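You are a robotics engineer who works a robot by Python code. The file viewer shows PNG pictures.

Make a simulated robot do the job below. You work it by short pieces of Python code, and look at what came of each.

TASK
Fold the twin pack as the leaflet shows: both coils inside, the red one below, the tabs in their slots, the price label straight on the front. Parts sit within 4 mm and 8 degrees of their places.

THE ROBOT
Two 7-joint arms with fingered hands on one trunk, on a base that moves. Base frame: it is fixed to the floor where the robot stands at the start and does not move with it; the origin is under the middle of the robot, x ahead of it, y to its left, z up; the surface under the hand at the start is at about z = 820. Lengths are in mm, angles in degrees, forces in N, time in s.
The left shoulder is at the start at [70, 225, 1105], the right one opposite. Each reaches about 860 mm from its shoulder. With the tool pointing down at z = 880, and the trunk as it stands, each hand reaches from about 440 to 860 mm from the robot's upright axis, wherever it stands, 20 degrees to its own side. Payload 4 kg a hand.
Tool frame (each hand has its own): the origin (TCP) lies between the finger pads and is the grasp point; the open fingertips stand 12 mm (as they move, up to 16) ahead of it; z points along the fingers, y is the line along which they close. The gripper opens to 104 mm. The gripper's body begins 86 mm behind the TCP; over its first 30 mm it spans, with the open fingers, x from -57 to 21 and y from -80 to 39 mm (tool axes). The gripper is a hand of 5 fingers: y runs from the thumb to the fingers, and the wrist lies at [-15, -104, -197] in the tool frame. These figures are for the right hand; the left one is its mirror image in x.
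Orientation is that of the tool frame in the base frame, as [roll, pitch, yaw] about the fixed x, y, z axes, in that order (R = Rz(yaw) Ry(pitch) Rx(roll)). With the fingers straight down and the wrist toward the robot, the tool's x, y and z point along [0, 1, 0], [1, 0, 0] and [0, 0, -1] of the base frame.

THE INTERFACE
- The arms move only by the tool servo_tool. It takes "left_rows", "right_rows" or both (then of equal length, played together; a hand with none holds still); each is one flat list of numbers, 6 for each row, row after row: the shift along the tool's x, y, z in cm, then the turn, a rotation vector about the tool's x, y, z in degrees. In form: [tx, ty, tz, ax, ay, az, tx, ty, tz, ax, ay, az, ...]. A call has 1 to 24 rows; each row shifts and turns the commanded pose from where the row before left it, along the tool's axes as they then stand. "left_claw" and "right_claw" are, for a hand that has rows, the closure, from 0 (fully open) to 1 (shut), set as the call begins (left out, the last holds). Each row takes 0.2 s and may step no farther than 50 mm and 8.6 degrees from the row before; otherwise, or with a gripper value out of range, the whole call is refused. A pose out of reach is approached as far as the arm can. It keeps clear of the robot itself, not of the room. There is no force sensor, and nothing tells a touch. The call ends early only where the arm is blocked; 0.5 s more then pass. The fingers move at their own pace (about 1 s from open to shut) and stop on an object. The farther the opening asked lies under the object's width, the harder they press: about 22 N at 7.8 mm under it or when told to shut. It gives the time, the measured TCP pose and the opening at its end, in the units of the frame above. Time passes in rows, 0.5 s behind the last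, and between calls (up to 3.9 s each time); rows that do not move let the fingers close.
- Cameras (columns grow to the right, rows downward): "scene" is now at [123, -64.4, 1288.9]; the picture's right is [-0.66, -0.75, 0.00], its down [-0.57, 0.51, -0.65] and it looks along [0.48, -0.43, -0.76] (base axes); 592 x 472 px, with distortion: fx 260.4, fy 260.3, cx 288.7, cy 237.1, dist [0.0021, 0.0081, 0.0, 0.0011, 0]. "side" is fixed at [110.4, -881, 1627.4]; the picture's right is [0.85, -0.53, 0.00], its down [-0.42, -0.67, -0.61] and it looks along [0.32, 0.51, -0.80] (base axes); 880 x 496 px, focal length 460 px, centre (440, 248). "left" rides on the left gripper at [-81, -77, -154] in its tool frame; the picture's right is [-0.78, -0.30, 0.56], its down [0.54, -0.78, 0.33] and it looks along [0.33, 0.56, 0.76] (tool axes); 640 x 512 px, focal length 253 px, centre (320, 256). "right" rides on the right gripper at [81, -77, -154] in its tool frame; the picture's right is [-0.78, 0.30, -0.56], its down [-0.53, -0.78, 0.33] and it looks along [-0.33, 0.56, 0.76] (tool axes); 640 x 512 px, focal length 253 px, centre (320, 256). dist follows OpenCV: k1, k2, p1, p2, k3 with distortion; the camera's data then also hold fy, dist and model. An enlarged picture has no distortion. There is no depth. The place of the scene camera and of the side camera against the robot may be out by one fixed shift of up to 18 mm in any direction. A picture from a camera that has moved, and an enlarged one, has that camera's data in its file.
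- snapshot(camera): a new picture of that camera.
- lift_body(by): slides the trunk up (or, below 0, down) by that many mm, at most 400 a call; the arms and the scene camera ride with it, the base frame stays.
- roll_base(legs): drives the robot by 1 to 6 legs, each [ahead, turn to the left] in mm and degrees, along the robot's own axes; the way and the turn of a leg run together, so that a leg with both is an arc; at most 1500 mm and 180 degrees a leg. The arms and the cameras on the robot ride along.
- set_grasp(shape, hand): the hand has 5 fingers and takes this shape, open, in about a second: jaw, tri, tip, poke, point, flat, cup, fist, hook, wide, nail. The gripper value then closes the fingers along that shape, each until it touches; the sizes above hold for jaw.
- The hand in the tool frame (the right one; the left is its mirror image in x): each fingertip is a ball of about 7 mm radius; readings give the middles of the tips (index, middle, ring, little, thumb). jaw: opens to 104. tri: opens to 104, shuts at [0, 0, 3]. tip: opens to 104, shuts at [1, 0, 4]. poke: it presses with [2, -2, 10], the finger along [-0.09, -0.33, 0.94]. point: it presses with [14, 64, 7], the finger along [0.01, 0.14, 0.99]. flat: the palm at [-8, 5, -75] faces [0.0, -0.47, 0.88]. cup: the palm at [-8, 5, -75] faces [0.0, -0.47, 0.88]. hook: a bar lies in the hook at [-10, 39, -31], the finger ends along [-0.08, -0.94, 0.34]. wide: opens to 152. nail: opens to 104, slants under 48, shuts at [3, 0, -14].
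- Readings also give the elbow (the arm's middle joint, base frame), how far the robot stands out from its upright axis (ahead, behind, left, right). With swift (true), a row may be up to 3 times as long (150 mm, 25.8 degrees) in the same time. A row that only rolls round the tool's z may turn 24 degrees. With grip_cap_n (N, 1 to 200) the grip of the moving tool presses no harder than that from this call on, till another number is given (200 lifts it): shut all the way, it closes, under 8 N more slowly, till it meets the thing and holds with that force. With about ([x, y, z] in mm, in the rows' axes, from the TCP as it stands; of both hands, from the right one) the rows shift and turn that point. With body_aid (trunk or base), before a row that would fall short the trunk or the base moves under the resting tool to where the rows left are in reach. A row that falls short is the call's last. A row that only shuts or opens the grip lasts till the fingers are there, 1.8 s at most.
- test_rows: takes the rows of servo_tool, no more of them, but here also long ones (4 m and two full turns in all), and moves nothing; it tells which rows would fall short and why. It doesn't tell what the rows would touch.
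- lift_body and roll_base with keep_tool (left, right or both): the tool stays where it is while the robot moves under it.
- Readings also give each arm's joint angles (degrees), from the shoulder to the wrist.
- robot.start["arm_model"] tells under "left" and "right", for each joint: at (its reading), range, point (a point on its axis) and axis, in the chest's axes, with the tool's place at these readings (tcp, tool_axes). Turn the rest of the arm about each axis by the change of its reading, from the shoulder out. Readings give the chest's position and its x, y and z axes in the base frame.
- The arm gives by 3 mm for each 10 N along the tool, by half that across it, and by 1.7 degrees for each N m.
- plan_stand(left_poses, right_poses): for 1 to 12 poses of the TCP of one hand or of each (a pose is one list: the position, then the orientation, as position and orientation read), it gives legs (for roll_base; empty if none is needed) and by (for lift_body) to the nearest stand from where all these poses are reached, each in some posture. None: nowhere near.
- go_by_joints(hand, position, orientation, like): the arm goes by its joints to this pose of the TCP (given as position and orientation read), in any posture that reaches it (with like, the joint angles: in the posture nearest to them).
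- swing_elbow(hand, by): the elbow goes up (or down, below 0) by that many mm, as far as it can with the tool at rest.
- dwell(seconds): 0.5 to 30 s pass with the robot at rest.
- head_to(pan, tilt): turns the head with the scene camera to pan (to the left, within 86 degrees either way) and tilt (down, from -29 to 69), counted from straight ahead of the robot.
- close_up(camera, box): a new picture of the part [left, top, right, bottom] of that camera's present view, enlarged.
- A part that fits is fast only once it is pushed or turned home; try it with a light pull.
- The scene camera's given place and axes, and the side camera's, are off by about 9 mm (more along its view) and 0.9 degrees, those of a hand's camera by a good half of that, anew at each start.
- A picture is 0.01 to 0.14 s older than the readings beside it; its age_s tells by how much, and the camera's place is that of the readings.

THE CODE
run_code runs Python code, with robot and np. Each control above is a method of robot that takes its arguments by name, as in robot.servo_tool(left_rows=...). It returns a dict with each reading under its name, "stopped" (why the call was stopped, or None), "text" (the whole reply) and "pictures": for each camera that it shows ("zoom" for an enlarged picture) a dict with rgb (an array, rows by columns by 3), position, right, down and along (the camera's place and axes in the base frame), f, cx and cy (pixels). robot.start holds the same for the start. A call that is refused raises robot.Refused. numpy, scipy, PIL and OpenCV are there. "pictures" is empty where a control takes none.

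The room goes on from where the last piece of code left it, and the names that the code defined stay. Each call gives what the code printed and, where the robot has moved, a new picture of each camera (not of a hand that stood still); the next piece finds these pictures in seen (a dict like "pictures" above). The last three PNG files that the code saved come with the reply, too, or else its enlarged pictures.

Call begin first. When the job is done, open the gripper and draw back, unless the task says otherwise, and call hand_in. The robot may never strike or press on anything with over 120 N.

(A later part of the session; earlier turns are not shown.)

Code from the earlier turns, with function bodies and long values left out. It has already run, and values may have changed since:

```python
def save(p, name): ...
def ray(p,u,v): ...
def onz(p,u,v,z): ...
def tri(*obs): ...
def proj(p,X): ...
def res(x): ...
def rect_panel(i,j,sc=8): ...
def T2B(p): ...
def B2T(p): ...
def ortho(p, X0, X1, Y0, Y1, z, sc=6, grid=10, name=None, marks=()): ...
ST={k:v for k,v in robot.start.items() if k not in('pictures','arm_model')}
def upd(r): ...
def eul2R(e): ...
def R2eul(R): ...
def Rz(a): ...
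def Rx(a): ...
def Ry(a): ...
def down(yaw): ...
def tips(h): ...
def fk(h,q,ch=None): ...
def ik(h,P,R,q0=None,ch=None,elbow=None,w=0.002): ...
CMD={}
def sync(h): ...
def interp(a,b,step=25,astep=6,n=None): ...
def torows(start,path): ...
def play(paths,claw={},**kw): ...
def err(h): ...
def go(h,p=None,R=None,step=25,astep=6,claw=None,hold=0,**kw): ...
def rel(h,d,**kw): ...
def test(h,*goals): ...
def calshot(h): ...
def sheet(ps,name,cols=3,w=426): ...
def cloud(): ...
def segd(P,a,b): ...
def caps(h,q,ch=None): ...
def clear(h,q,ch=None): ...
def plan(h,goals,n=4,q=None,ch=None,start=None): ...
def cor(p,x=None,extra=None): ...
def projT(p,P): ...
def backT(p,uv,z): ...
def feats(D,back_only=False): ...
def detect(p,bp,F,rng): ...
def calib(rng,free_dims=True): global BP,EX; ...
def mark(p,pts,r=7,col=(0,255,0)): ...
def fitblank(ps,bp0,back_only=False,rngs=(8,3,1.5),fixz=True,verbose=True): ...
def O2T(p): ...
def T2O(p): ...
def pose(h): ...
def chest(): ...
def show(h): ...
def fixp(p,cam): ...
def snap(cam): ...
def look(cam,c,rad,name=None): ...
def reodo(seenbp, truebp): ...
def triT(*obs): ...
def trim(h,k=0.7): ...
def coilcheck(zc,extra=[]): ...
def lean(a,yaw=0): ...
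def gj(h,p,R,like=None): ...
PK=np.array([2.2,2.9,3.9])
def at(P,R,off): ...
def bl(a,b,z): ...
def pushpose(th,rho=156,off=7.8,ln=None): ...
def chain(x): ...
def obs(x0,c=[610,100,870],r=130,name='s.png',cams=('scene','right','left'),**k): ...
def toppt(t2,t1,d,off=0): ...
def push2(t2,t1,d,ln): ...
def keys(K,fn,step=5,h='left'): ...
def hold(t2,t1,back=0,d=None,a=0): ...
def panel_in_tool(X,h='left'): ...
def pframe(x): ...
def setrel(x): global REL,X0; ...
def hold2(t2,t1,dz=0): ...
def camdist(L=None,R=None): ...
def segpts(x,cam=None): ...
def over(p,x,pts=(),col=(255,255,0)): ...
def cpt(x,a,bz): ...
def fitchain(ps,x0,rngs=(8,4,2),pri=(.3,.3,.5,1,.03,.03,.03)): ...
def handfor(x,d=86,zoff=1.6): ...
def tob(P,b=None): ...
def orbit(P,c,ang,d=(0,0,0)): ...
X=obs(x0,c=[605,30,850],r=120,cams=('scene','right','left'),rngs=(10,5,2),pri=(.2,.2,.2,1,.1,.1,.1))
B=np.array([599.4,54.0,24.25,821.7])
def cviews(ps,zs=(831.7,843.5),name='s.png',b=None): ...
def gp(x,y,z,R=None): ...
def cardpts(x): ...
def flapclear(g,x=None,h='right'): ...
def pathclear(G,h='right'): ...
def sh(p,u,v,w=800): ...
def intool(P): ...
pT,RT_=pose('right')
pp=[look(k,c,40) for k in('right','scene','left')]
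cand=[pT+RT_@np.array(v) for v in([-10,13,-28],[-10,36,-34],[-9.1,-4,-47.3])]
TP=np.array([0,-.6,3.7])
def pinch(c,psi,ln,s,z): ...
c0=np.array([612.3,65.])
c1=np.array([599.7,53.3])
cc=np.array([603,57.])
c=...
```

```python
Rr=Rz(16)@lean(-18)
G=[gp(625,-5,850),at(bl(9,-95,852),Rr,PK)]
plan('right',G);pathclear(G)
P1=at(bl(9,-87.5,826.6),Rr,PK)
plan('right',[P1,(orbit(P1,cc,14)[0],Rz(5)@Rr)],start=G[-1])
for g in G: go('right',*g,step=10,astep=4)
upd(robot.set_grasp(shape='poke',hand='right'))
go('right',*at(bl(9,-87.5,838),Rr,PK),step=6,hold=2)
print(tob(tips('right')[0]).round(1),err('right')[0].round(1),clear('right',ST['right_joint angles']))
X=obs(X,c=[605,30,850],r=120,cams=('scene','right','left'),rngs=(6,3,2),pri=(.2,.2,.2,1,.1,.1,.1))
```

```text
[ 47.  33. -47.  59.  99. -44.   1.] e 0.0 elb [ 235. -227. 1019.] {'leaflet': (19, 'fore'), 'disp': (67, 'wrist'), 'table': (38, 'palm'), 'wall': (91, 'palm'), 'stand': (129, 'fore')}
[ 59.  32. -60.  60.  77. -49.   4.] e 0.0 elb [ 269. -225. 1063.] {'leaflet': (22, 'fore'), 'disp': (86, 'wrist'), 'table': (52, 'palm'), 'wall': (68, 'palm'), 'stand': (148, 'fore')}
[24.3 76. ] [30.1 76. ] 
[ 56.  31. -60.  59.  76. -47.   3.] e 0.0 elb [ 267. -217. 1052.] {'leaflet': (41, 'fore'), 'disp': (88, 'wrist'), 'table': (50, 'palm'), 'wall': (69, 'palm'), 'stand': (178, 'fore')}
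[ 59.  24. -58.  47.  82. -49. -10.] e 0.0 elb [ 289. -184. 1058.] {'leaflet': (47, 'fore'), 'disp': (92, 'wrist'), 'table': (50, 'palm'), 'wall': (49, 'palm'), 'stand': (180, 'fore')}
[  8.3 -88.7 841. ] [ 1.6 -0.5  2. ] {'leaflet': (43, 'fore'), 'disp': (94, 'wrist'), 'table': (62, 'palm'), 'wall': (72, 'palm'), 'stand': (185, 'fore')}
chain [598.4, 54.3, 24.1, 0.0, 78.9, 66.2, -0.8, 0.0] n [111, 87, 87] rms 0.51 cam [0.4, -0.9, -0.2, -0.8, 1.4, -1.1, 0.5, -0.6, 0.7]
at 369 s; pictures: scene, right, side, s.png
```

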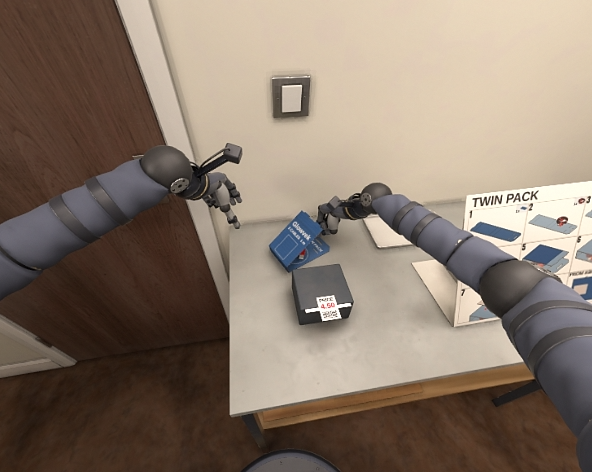

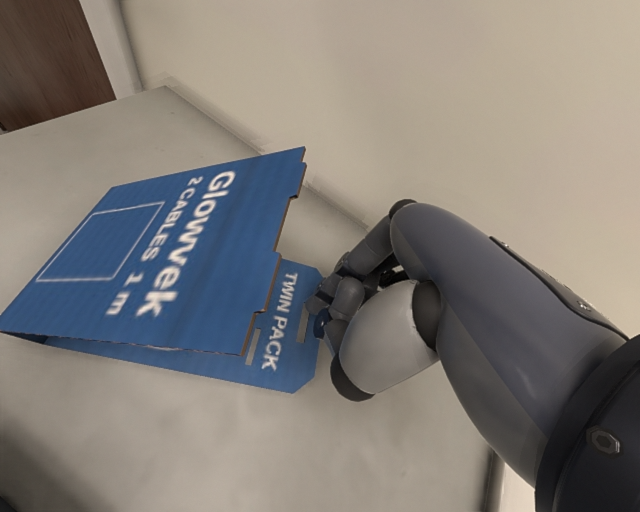

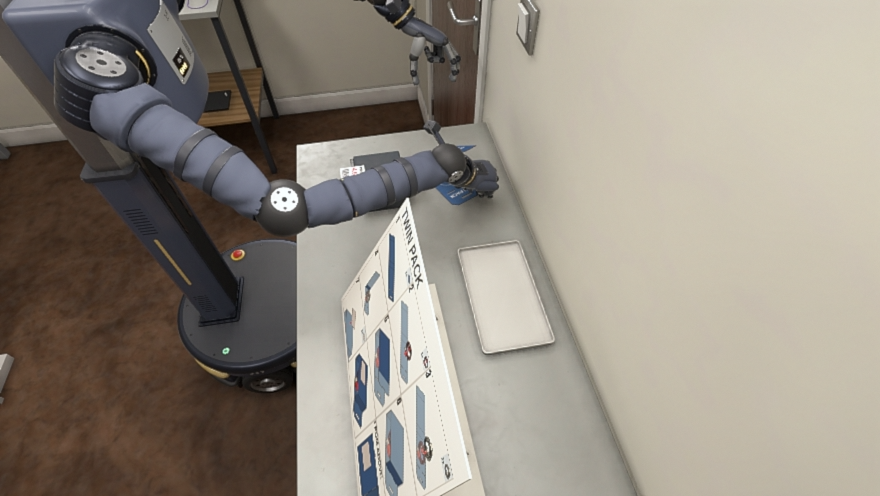

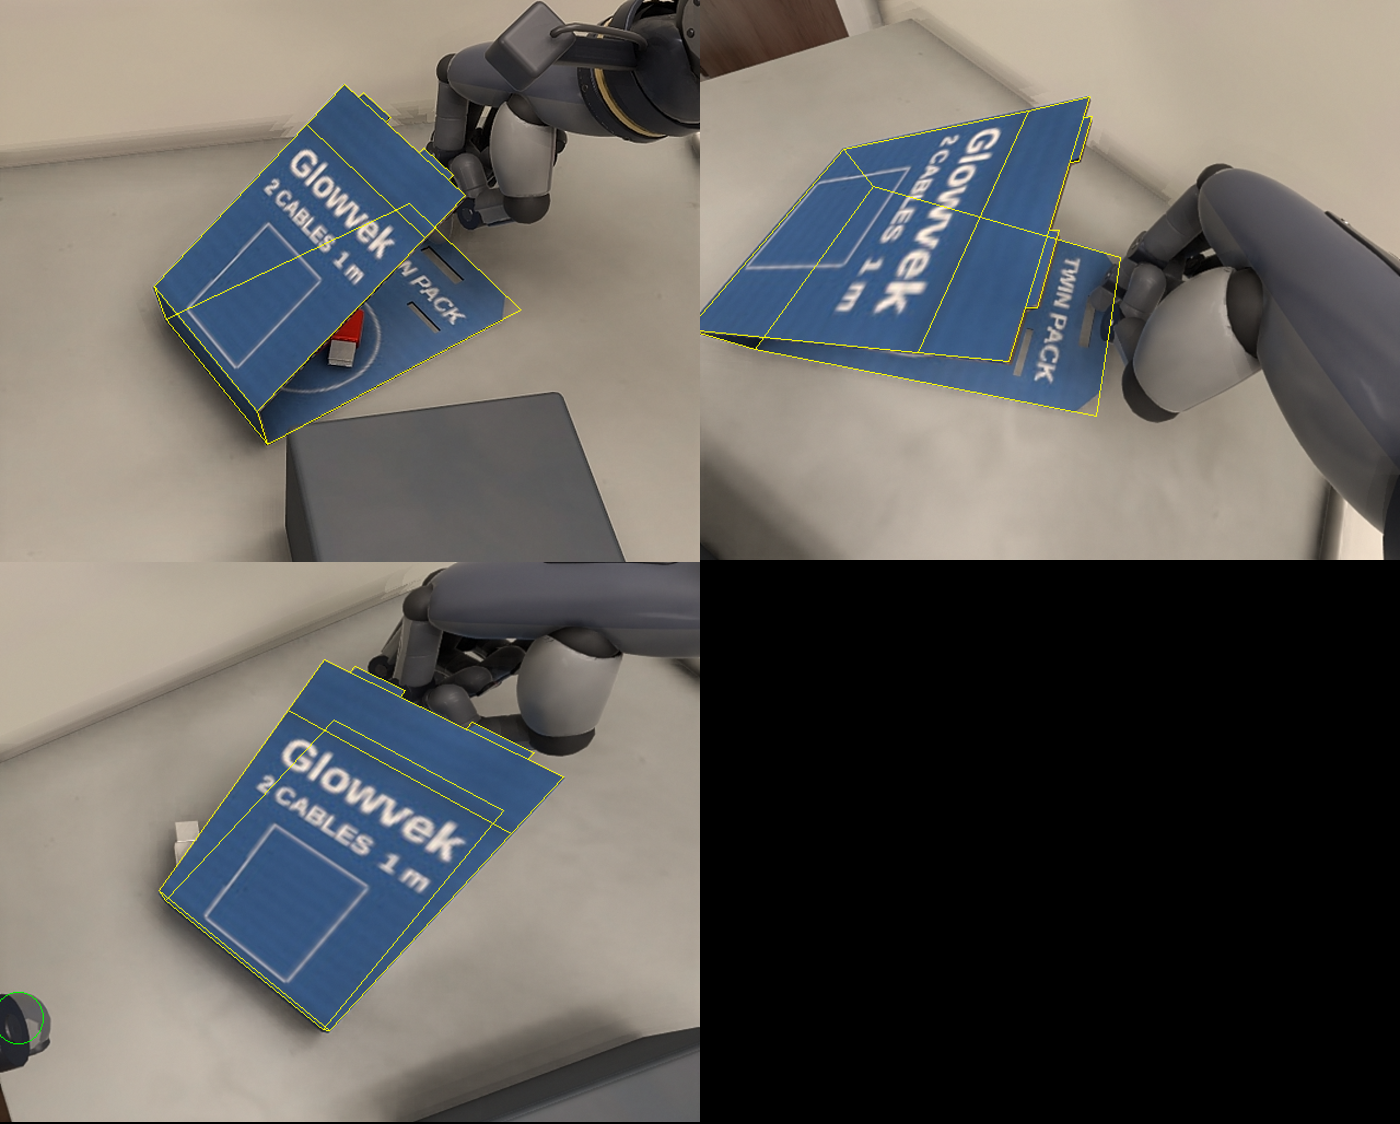

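```python
Bold=B.copy()
go('right',*at(bl(9,-87.5,829),Rr,PK),step=3)
go('right',*P1,step=1.5,hold=2)
print(tob(tips('right')[0]).round(1),err('right')[0].round(1))
tp0=bl(9,-87.5,826.6)
path=[at(orbit((tp0,Rr),cc,a)[0],Rz(a*.35)@Rr,PK) for a in np.arange(.8,14.1,.8)]
play({'right':path+[path[-1]]})
print(tips('right')[0].round(1),err('right')[0].round(1))
rel('right',[0,0,10],step=4)
p,R=CMD['right']
go('right',p+np.array([-5,-25,18]),R,step=12)
x0=X.copy();x0[2]=36;x0[0]+=1
X=obs(x0,c=[605,30,850],r=120,cams=('scene','right','left'),rngs=(10,5,2),pri=(.2,.2,.2,1,.1,.1,.1))
B=np.array([*X[:3],821.7])
```

```text
[  6.3 -88.5 830.5] [-0.3 -1.2  2.9]
[663.9 -10.  828.7] [ 1.9 -0.4  3. ]
chain [601.3, 54.1, 36.8, -0.0, 78.4, 66.2, 0.2, 0.1] n [94, 112, 91] rms 0.39 cam [0.2, -1.0, -0.1, -0.6, 1.7, -0.8, 0.5, -0.7, 0.5]
at 376 s; pictures: scene, right, side, s.png
```

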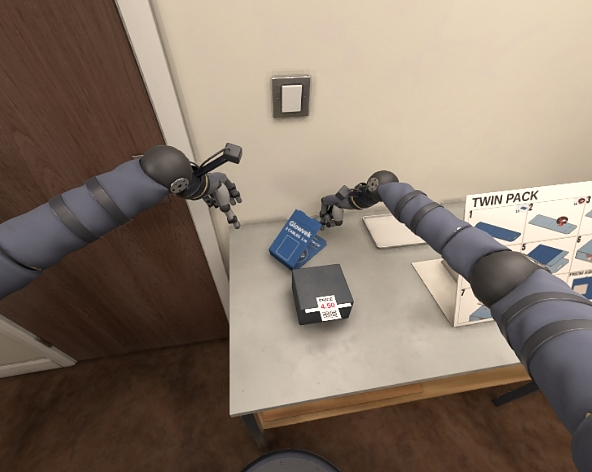

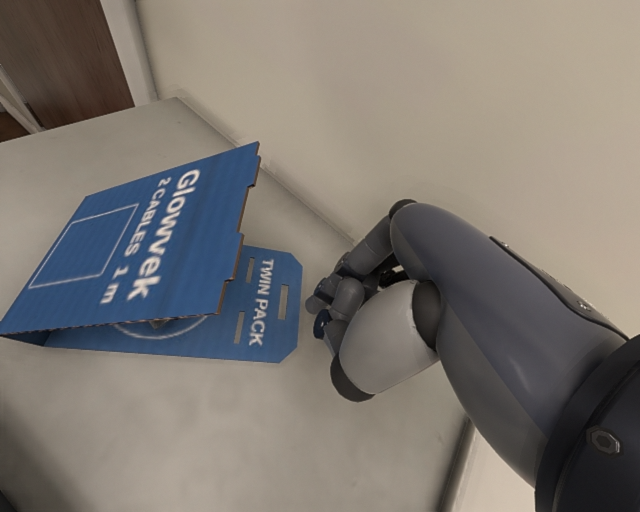

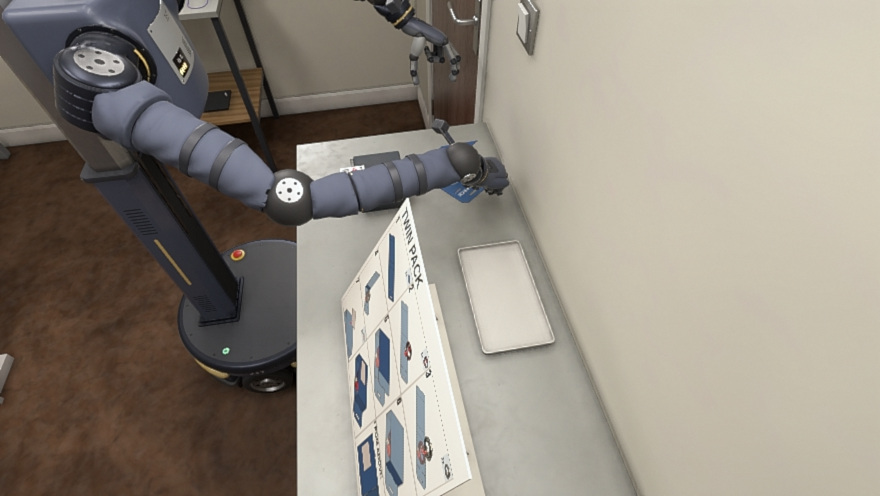

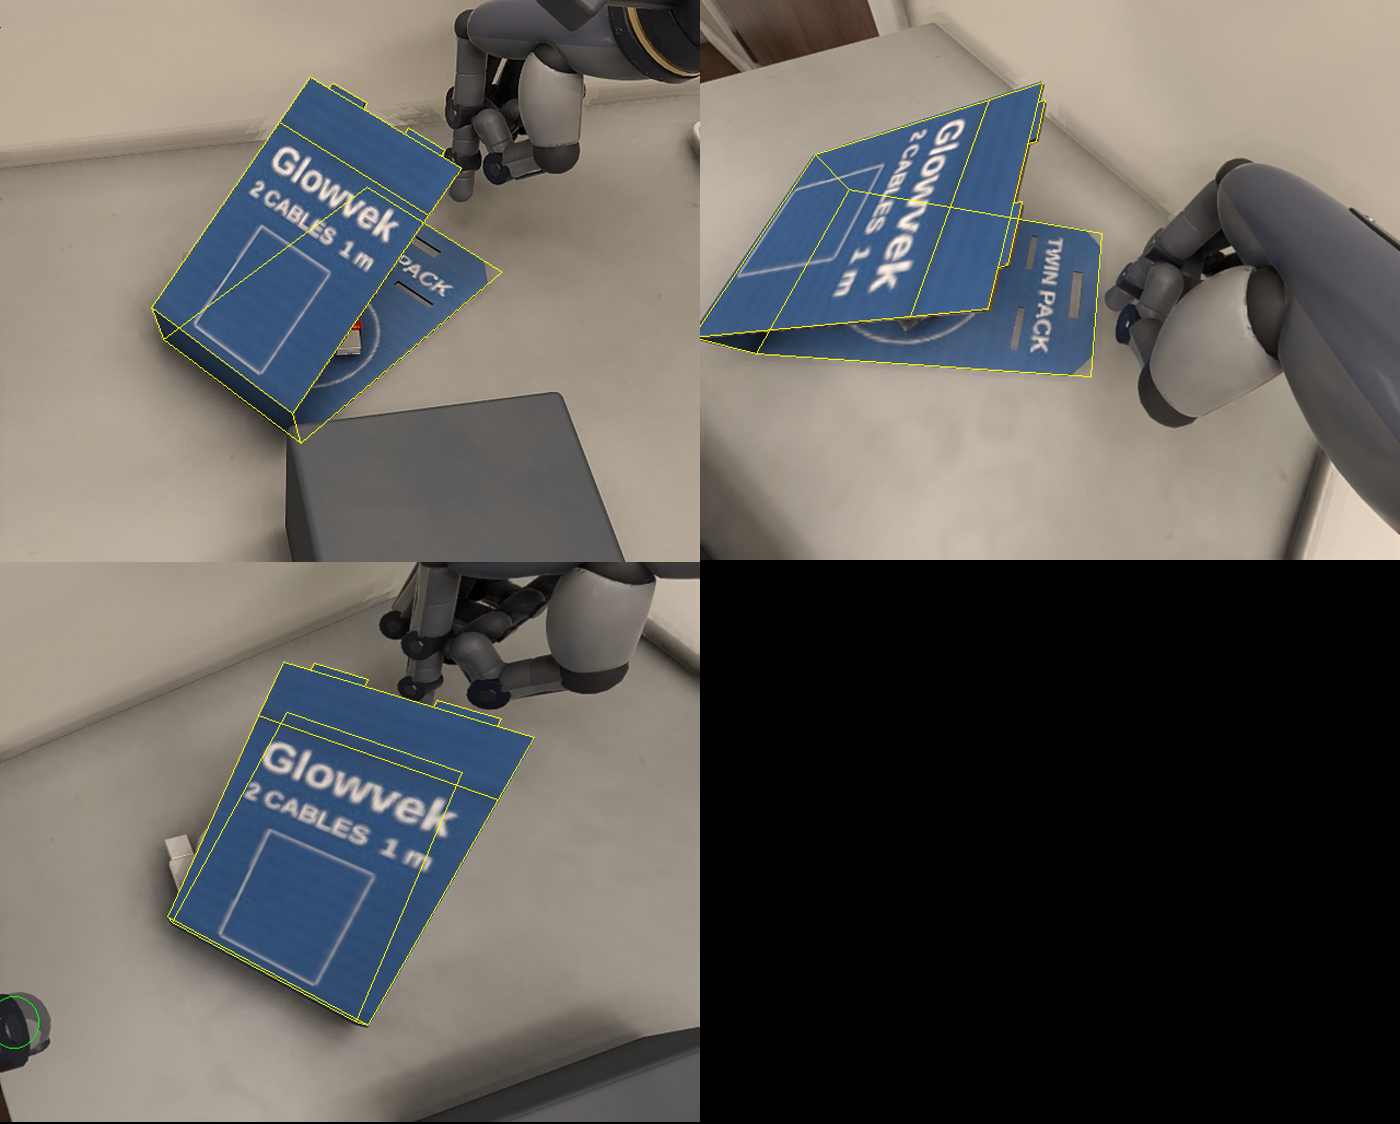

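```python
B[0]+=0.6
c0=bl(16.3,4.7,0)[:2];psi0=B[2]-24.25-4.5
print(c0,psi0,flapclear(CMD['right']))
G=[pinch(c0,psi0+4,-35,90,850),pinch(c0,psi0,-48,60,843),pinch(c0,psi0,-48,35,834),pinch(c0,psi0,-48,11,830.7)]
plan('right',G);pathclear(G)
go('right',*G[0],step=10,astep=3)
upd(robot.set_grasp(shape='tip',hand='right'))
go('right',*G[1],step=10,astep=3,claw=0.0,hold=2)
print(tips('right').round(1),err('right')[0].round(1))
ps=[look(c,[605,30,840],90) for c in ('side','right','scene','left')]
fitblank([ps[1]],B,back_only=True,rngs=(4,2,1.5))
sheet(ps,'s.png',2,800)
```

```text
[612.2  67.6] 8.098643513812625 (np.float64(38.9), 81)
[ 52.  32. -51.  57.  91. -49.  -1.] e 0.0 elb [ 253. -225. 1040.] {'leaflet': (22, 'fore'), 'disp': (97, 'wrist'), 'table': (57, 'palm'), 'wall': (61, 'palm'), 'stand': (157, 'fore')}
[ 46.  30. -45.  57.  99. -46.  -2.] e 0.0 elb [ 238. -216. 1013.] {'leaflet': (23, 'fore'), 'disp': (69, 'wrist'), 'table': (34, 'palm'), 'wall': (83, 'palm'), 'stand': (126, 'fore')}
[ 45.  29. -47.  59.  97. -43.   0.] e 0.0 elb [ 238. -208. 1007.] {'leaflet': (31, 'fore'), 'disp': (50, 'wrist'), 'table': (25, 'palm'), 'wall': (94, 'palm'), 'stand': (128, 'fore')}
[ 45.  28. -48.  60.  95. -40.   4.] e 0.0 elb [ 239. -202. 1003.] {'leaflet': (47, 'fore'), 'disp': (36, 'wrist'), 'table': (21, 'palm'), 'wall': (97, 'palm'), 'stand': (134, 'fore')}
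[30.7 82. ] [25.9 78. ] [15.9 62. ] [ 2.2 58. ] 
[[674.7  15.7 843.8]
 [622.7 -36.1 871.1]
 [623.  -53.3 864.4]
 [622.7 -65.8 861.5]
 [561.7  -2.3 844.3]] [-0.3 -0.7  0.9]
blank [600.13, 54.72, 36.76, 821.7] n [35] rms 0.13
at 381 s; pictures: scene, right, side, s.png
```

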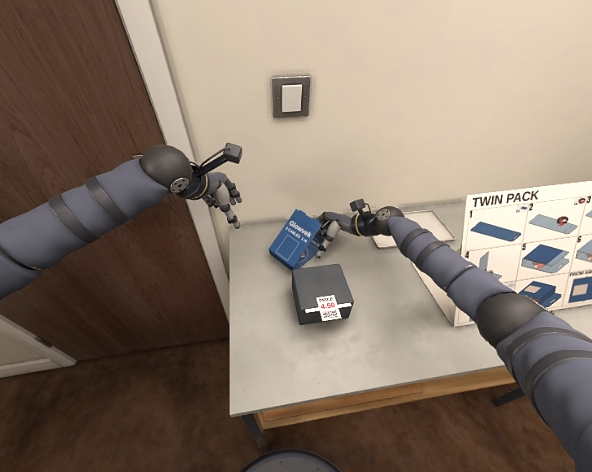

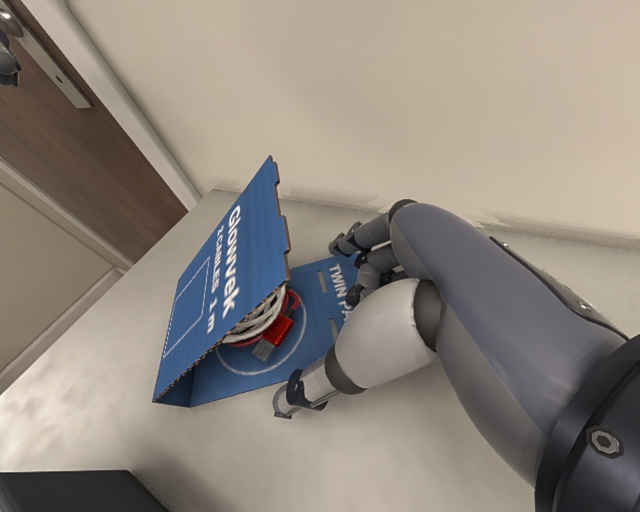

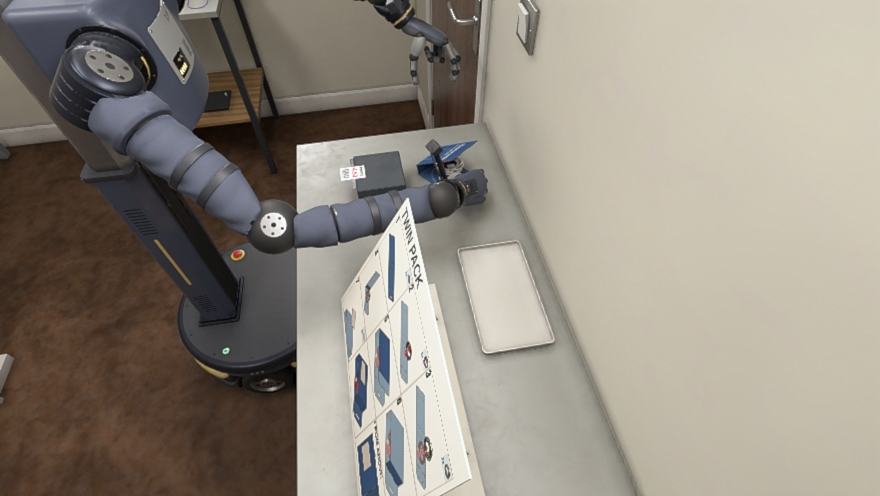

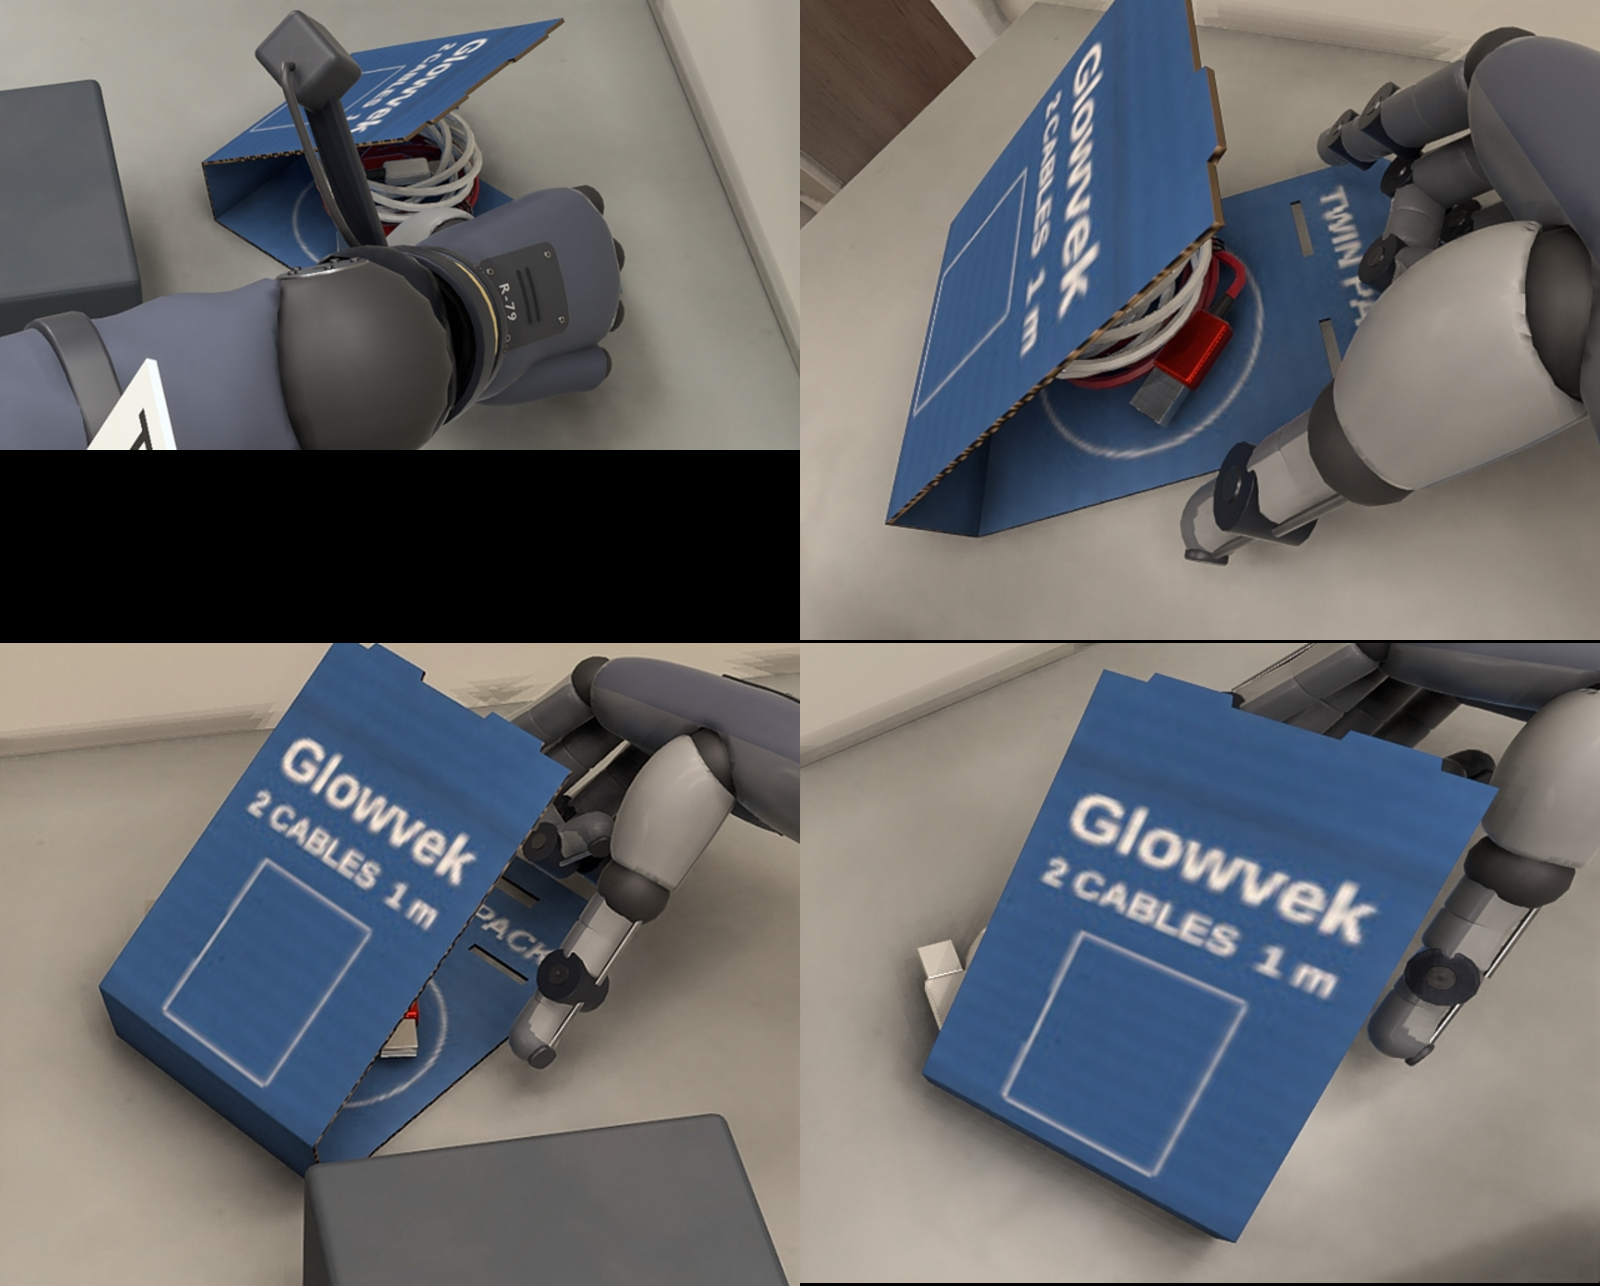

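```python
c0=c0+[-1.2,0.3]
go('right',*pinch(c0,psi0,-48,35,834),step=6)
go('right',*pinch(c0,psi0,-48,20,831.5),step=4,hold=2)
print(tips('right').round(1),err('right')[0].round(1))
ps=[look(c,[605,40,850],80) for c in ('side','right','scene','left')]
sheet(ps,'s.png',2,800)
```

```text
[[668.9  55.8 831. ]
 [617.    3.9 858.3]
 [617.4 -13.3 851.6]
 [617.1 -25.8 848.7]
 [556.   37.6 831.5]] [ 0.8 -0.6 -0.4]
at 383 s; pictures: scene, right, side, s.png
```

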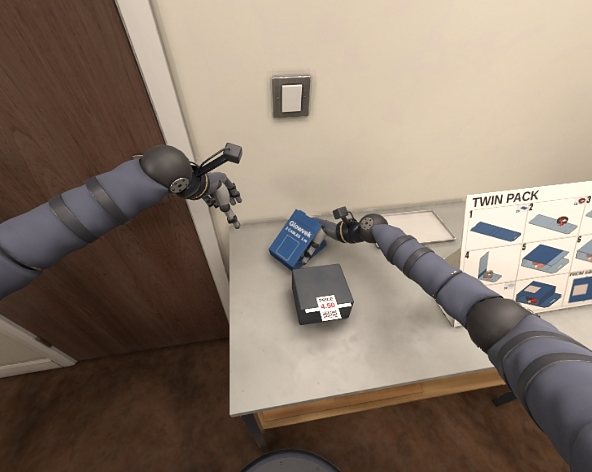

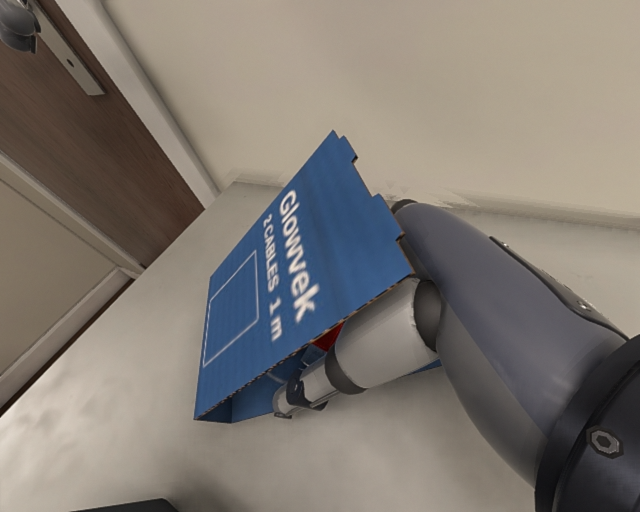

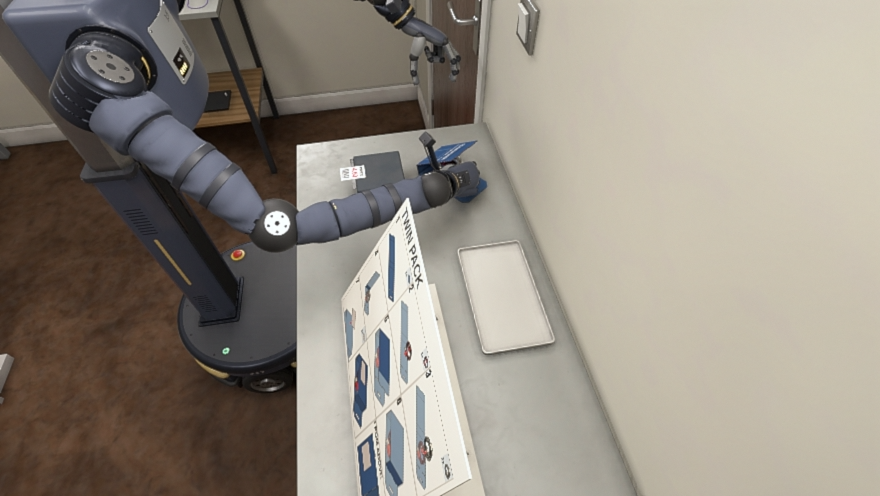

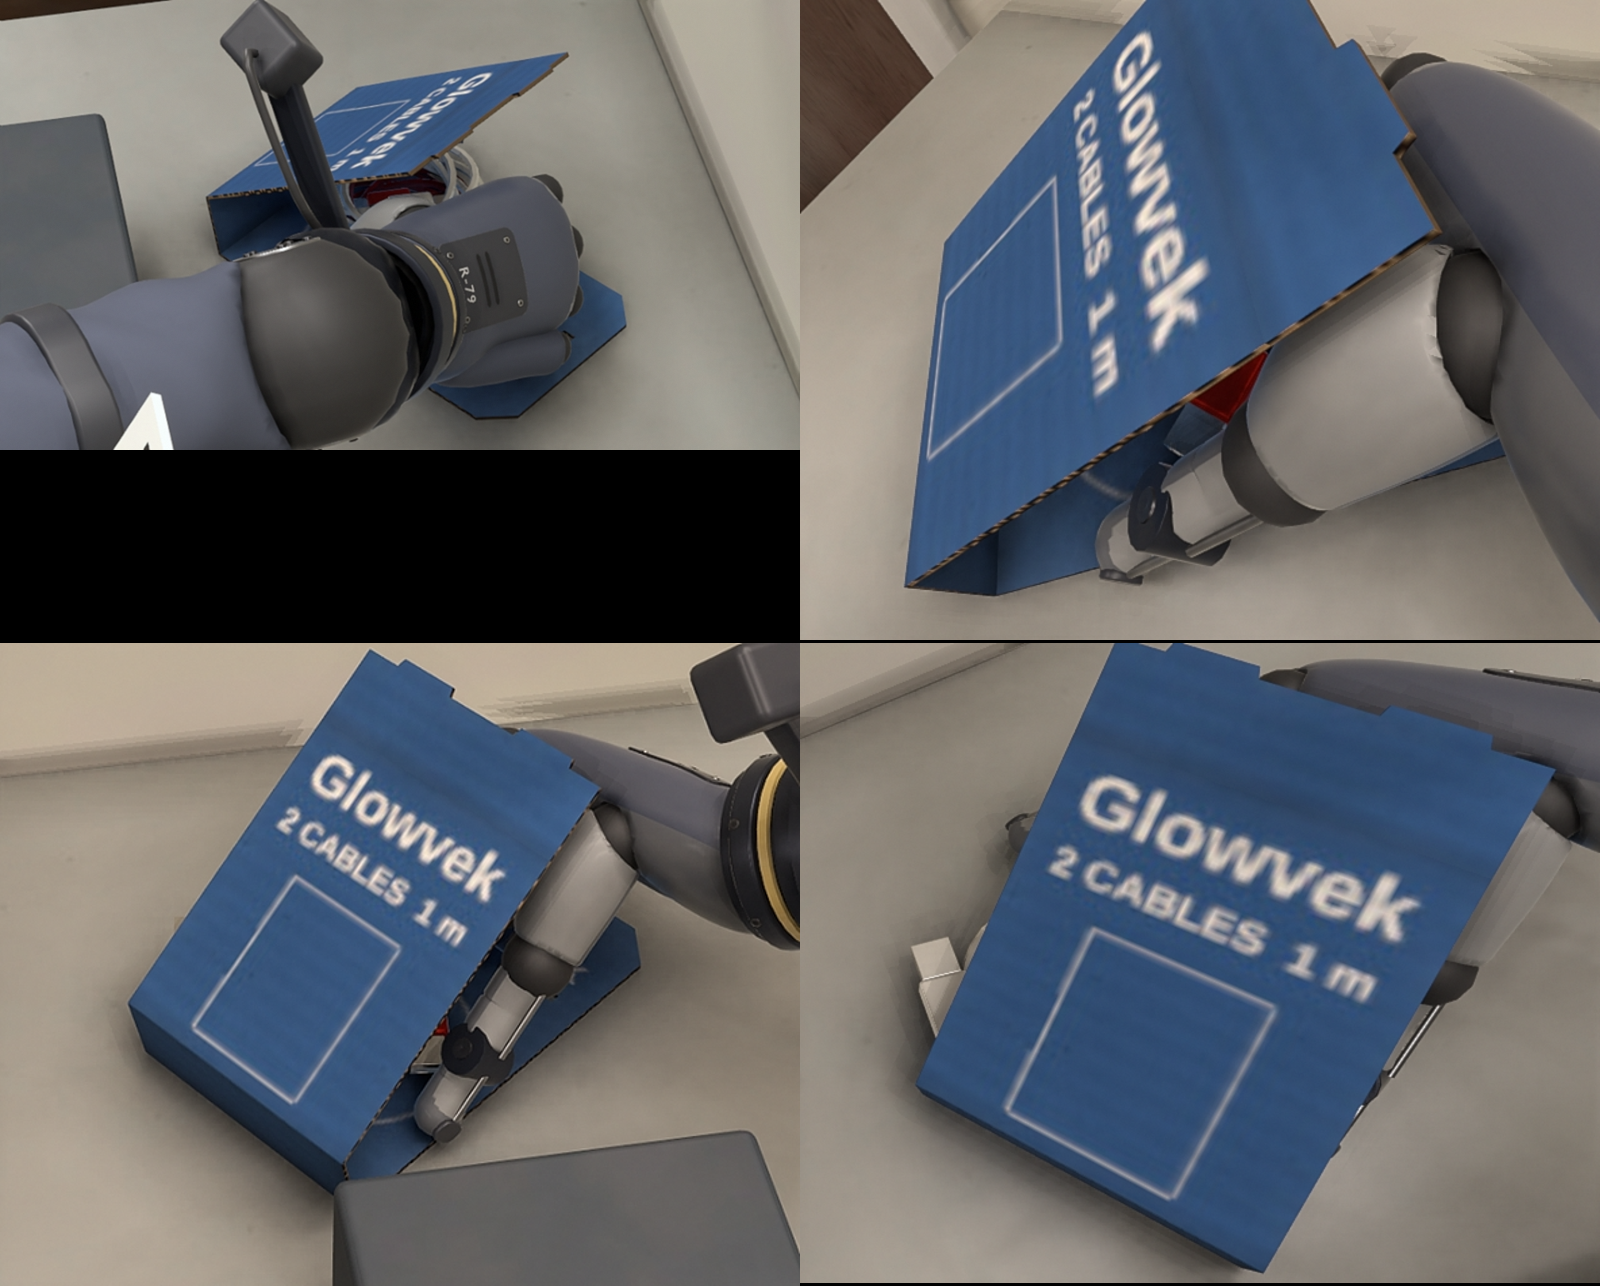

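```python
def watch(name='s.png',prev=None):
    ps=[look('left',[648,100,843],28),look('scene',[575,40,832],45),look('right',[575,45,832],35),look('side',[625,65,840],45)]
    sheet((prev or [])+ps,name,4,400);return ps
w0=watch()
go('right',*pinch(c0,psi0,-48,11,830.7),step=2.5,hold=2)
print(err('right')[0].round(1))
w1=watch()
go('right',claw=0.2,hold=3,grip_cap_n=5)
print(ST['right_gripper_width'],np.round(ST['right_fingertips'],1)[[0,4]].tolist())
w2=watch(prev=w0+w1)
```

```text
[ 1.4 -0.9 -0.1]
81.7 [[0.2, 49.1, 4.0], [0.3, -49.7, 3.0]]
at 388 s; pictures: scene, right, side, s.png
```

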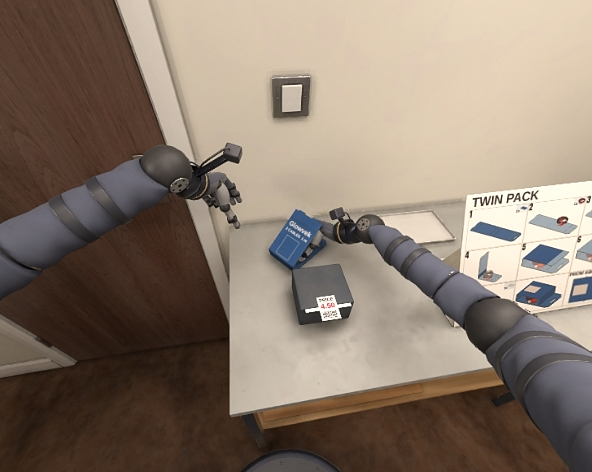

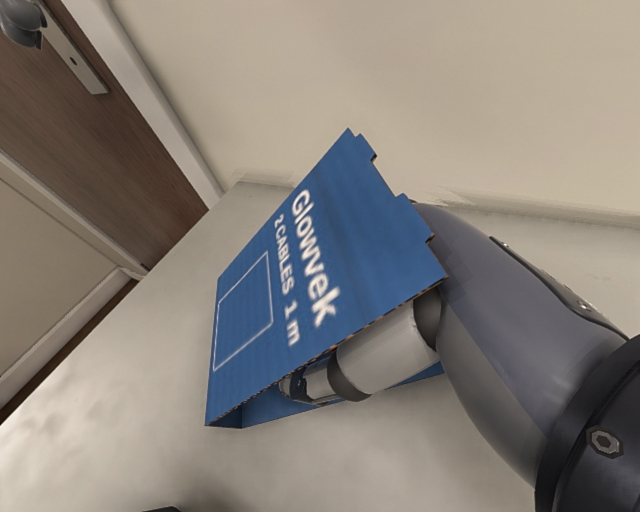

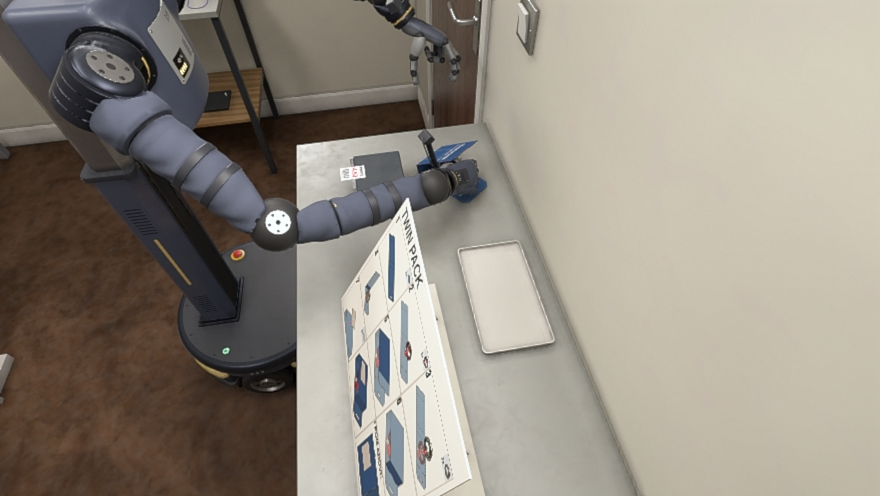

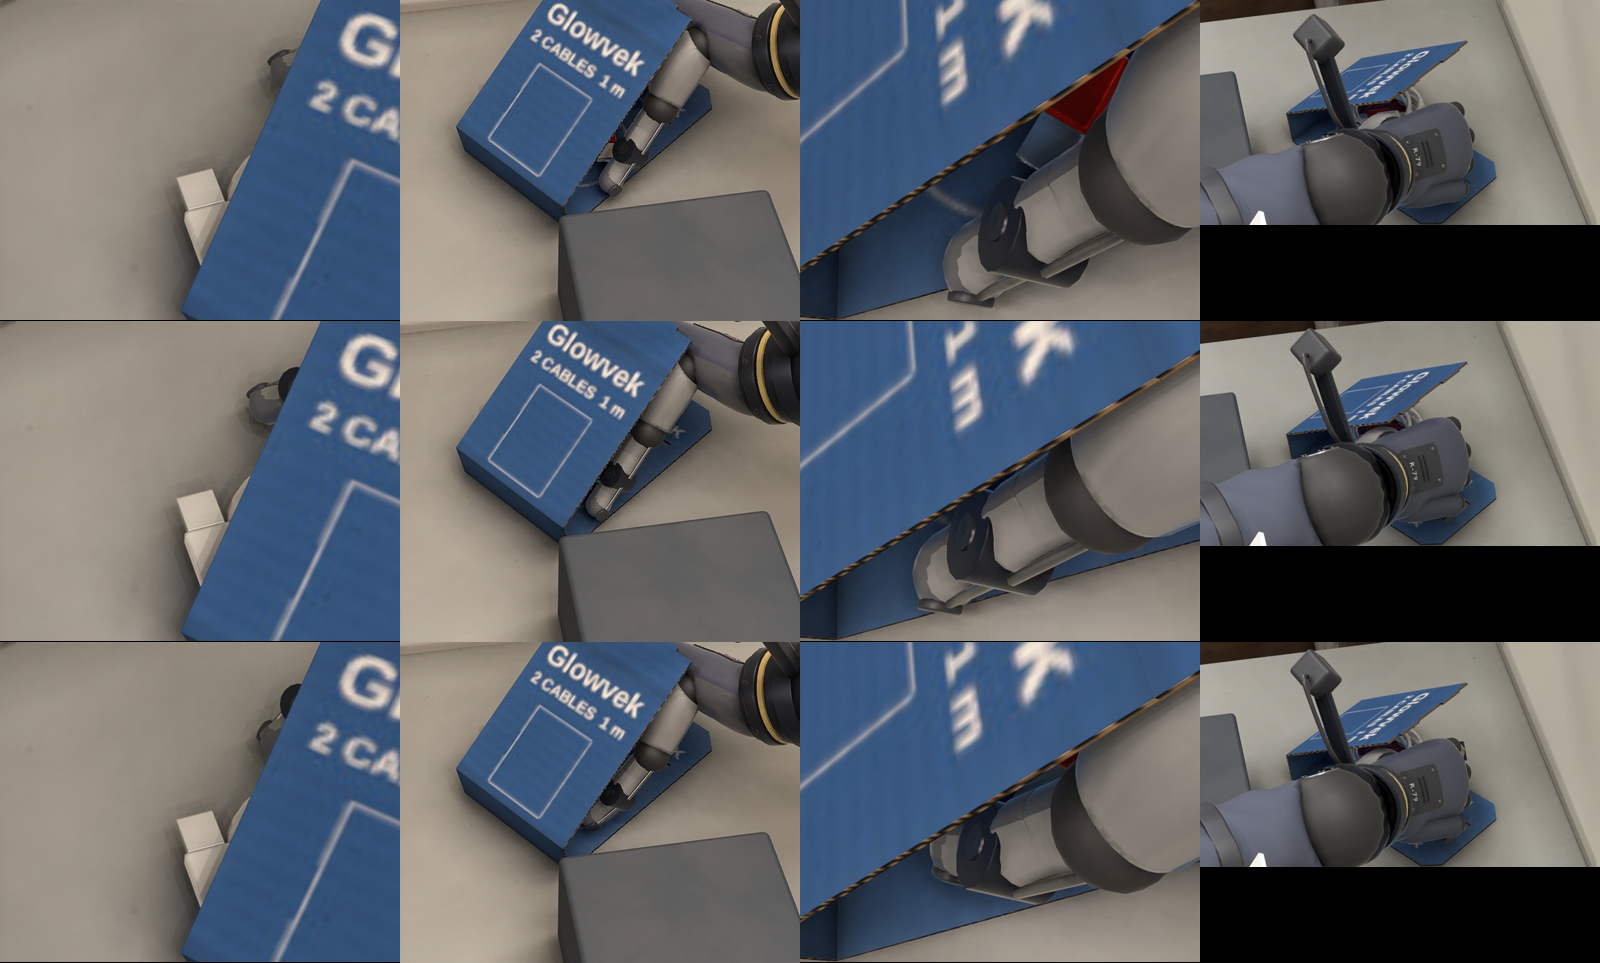

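```python
ws=[]
for c in (0.27,0.32,0.37,0.42):
    go('right',claw=c,hold=3,grip_cap_n=5)
    print(c,ST['right_gripper_width'],np.round(ST['right_fingertips'],1)[[0,4]].tolist(),err('right')[0].round(1))
    if c>.3: ws+=watch()
sheet(w2+ws,'s.png',4,400)
```

```text
0.27 80.9 [[0.3, 45.2, 3.8], [0.4, -45.3, 4.0]] [ 1.5 -1.2  0. ]
0.32 71.2 [[-0.4, 42.3, 3.6], [-0.3, -42.5, 2.8]] [ 1.5 -1.2  0. ]
0.37 66.6 [[-0.8, 40.6, 4.1], [-0.2, -40.3, 3.3]] [ 1.5 -1.1  0. ]
0.42 61.4 [[0.3, 36.0, 4.0], [0.5, -39.1, 2.8]] [ 0.7 -0.6  0.8]
at 396 s; pictures: scene, right, side, s.png
```

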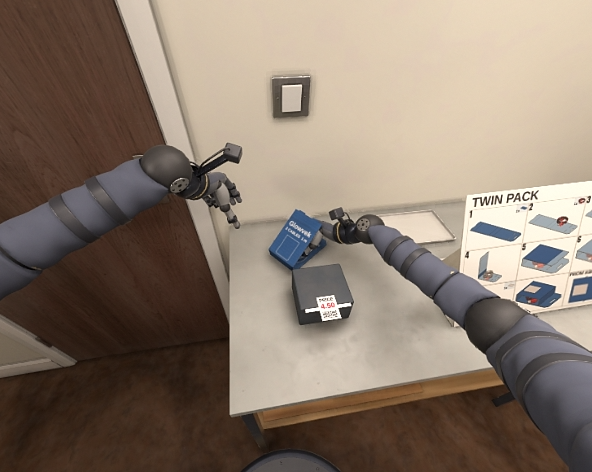

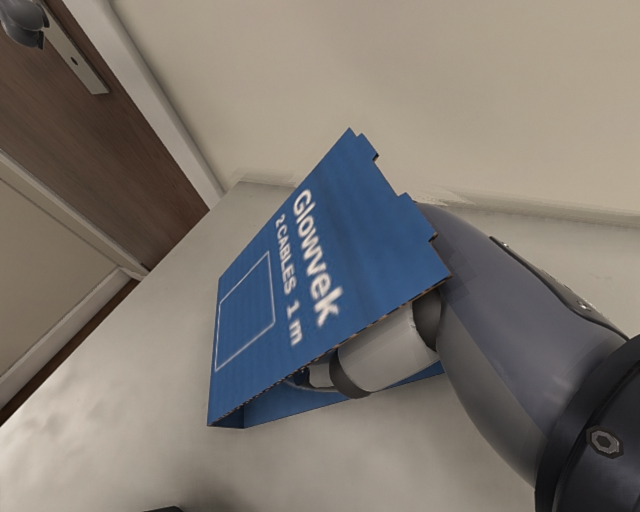

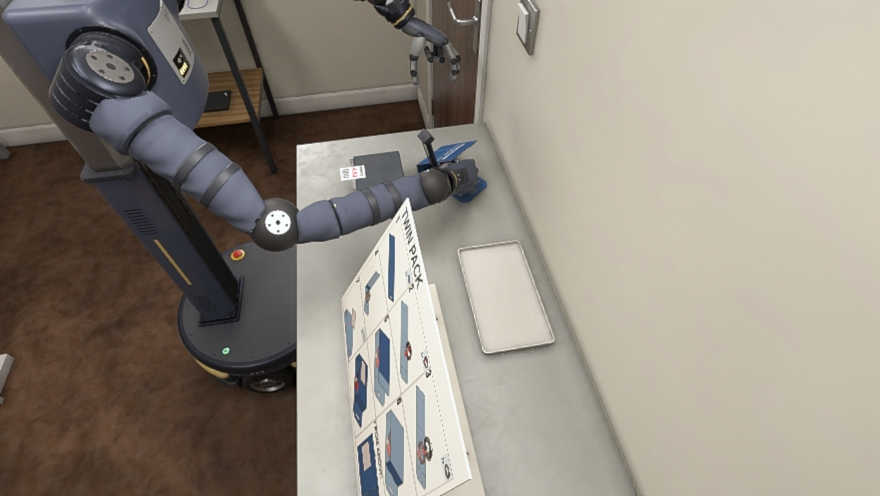

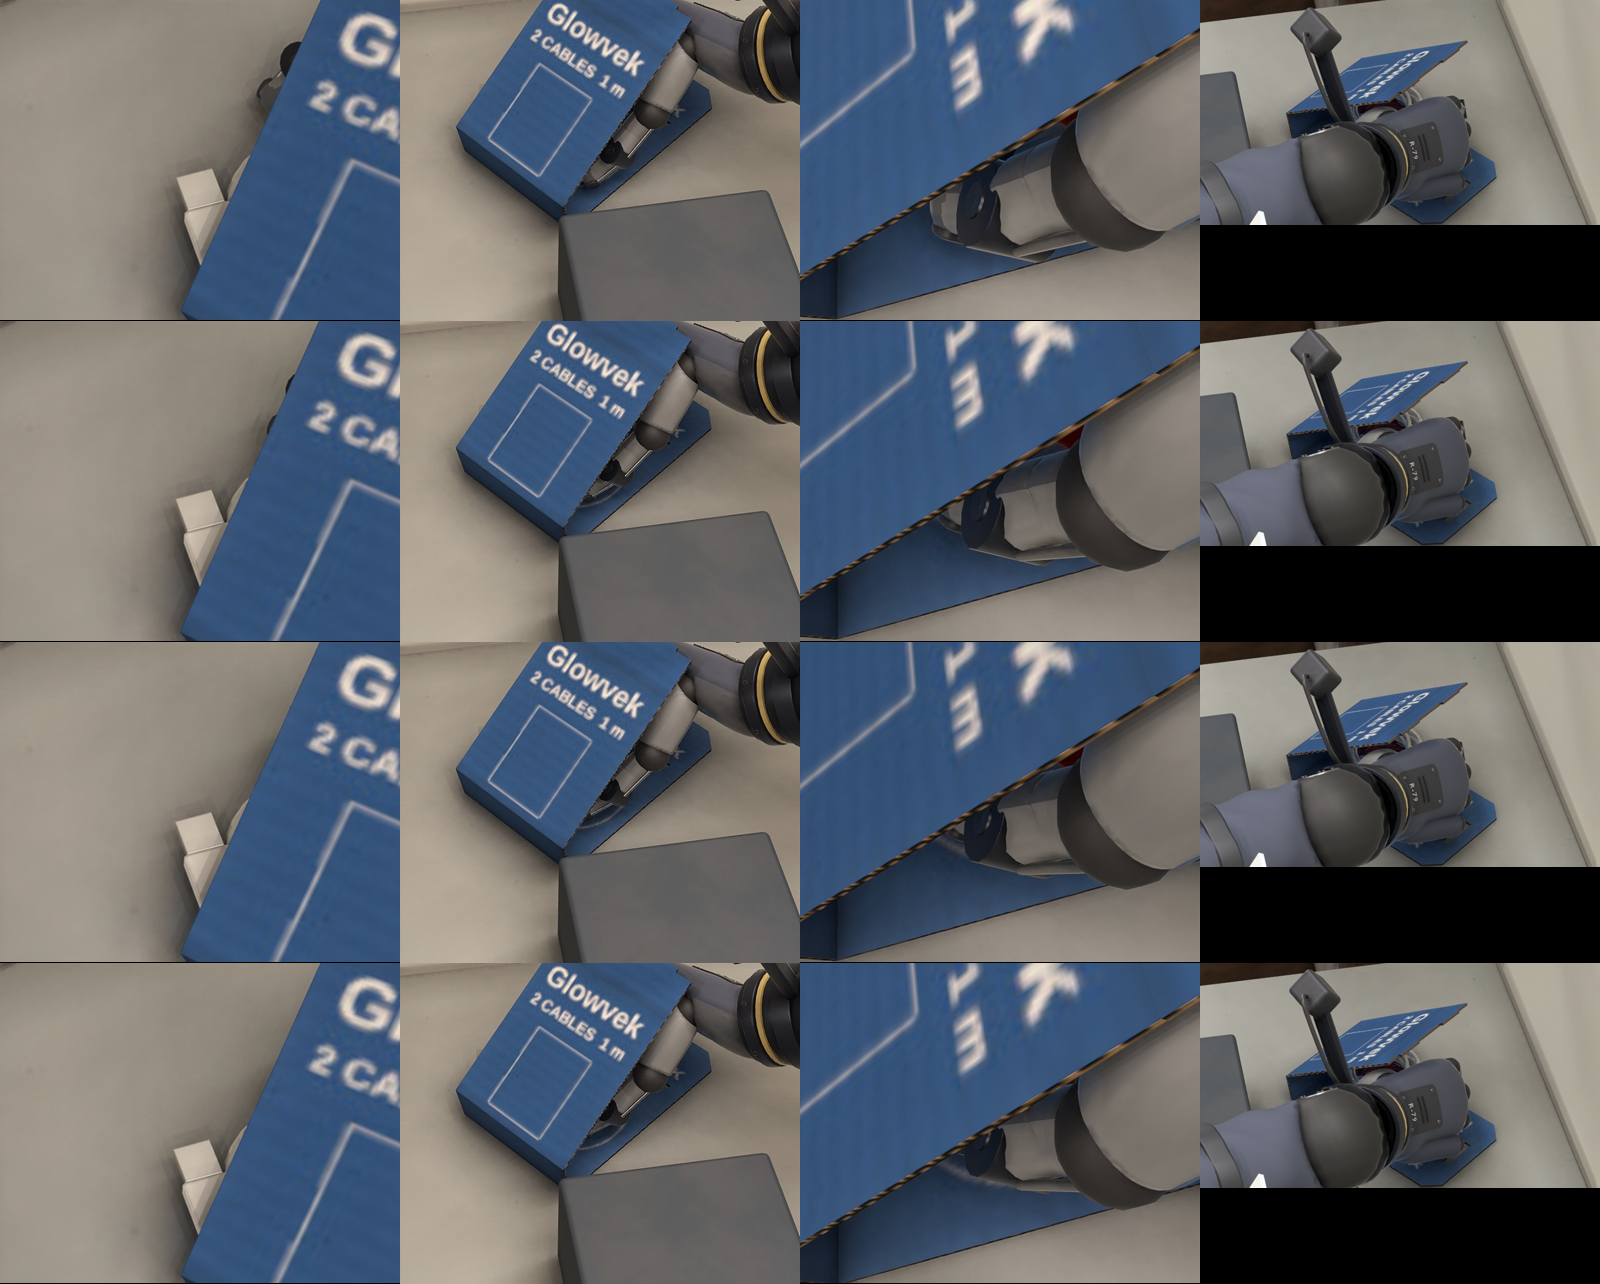

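```python
w3=ws[-4:]
go('right',claw=0.46,hold=3,grip_cap_n=5)
print(ST['right_gripper_width'],np.round(ST['right_fingertips'],1)[[0,4]].tolist(),err('right')[0].round(1))
w4=watch(prev=w2+w3)
def wplug(p,name=None): return ortho(cor(p),600,680,60,140,843.5,sc=6,grid=10)
sheet([wplug(w[0]) for w in(w2,w3,w4)],'s2.png',3,480)
```

```text
60.5 [[0.3, 35.6, 4.5], [0.0, -38.3, 2.8]] [ 0.8 -0.7  1. ]
at 397 s; pictures: scene, side, s.png, s2.png
```

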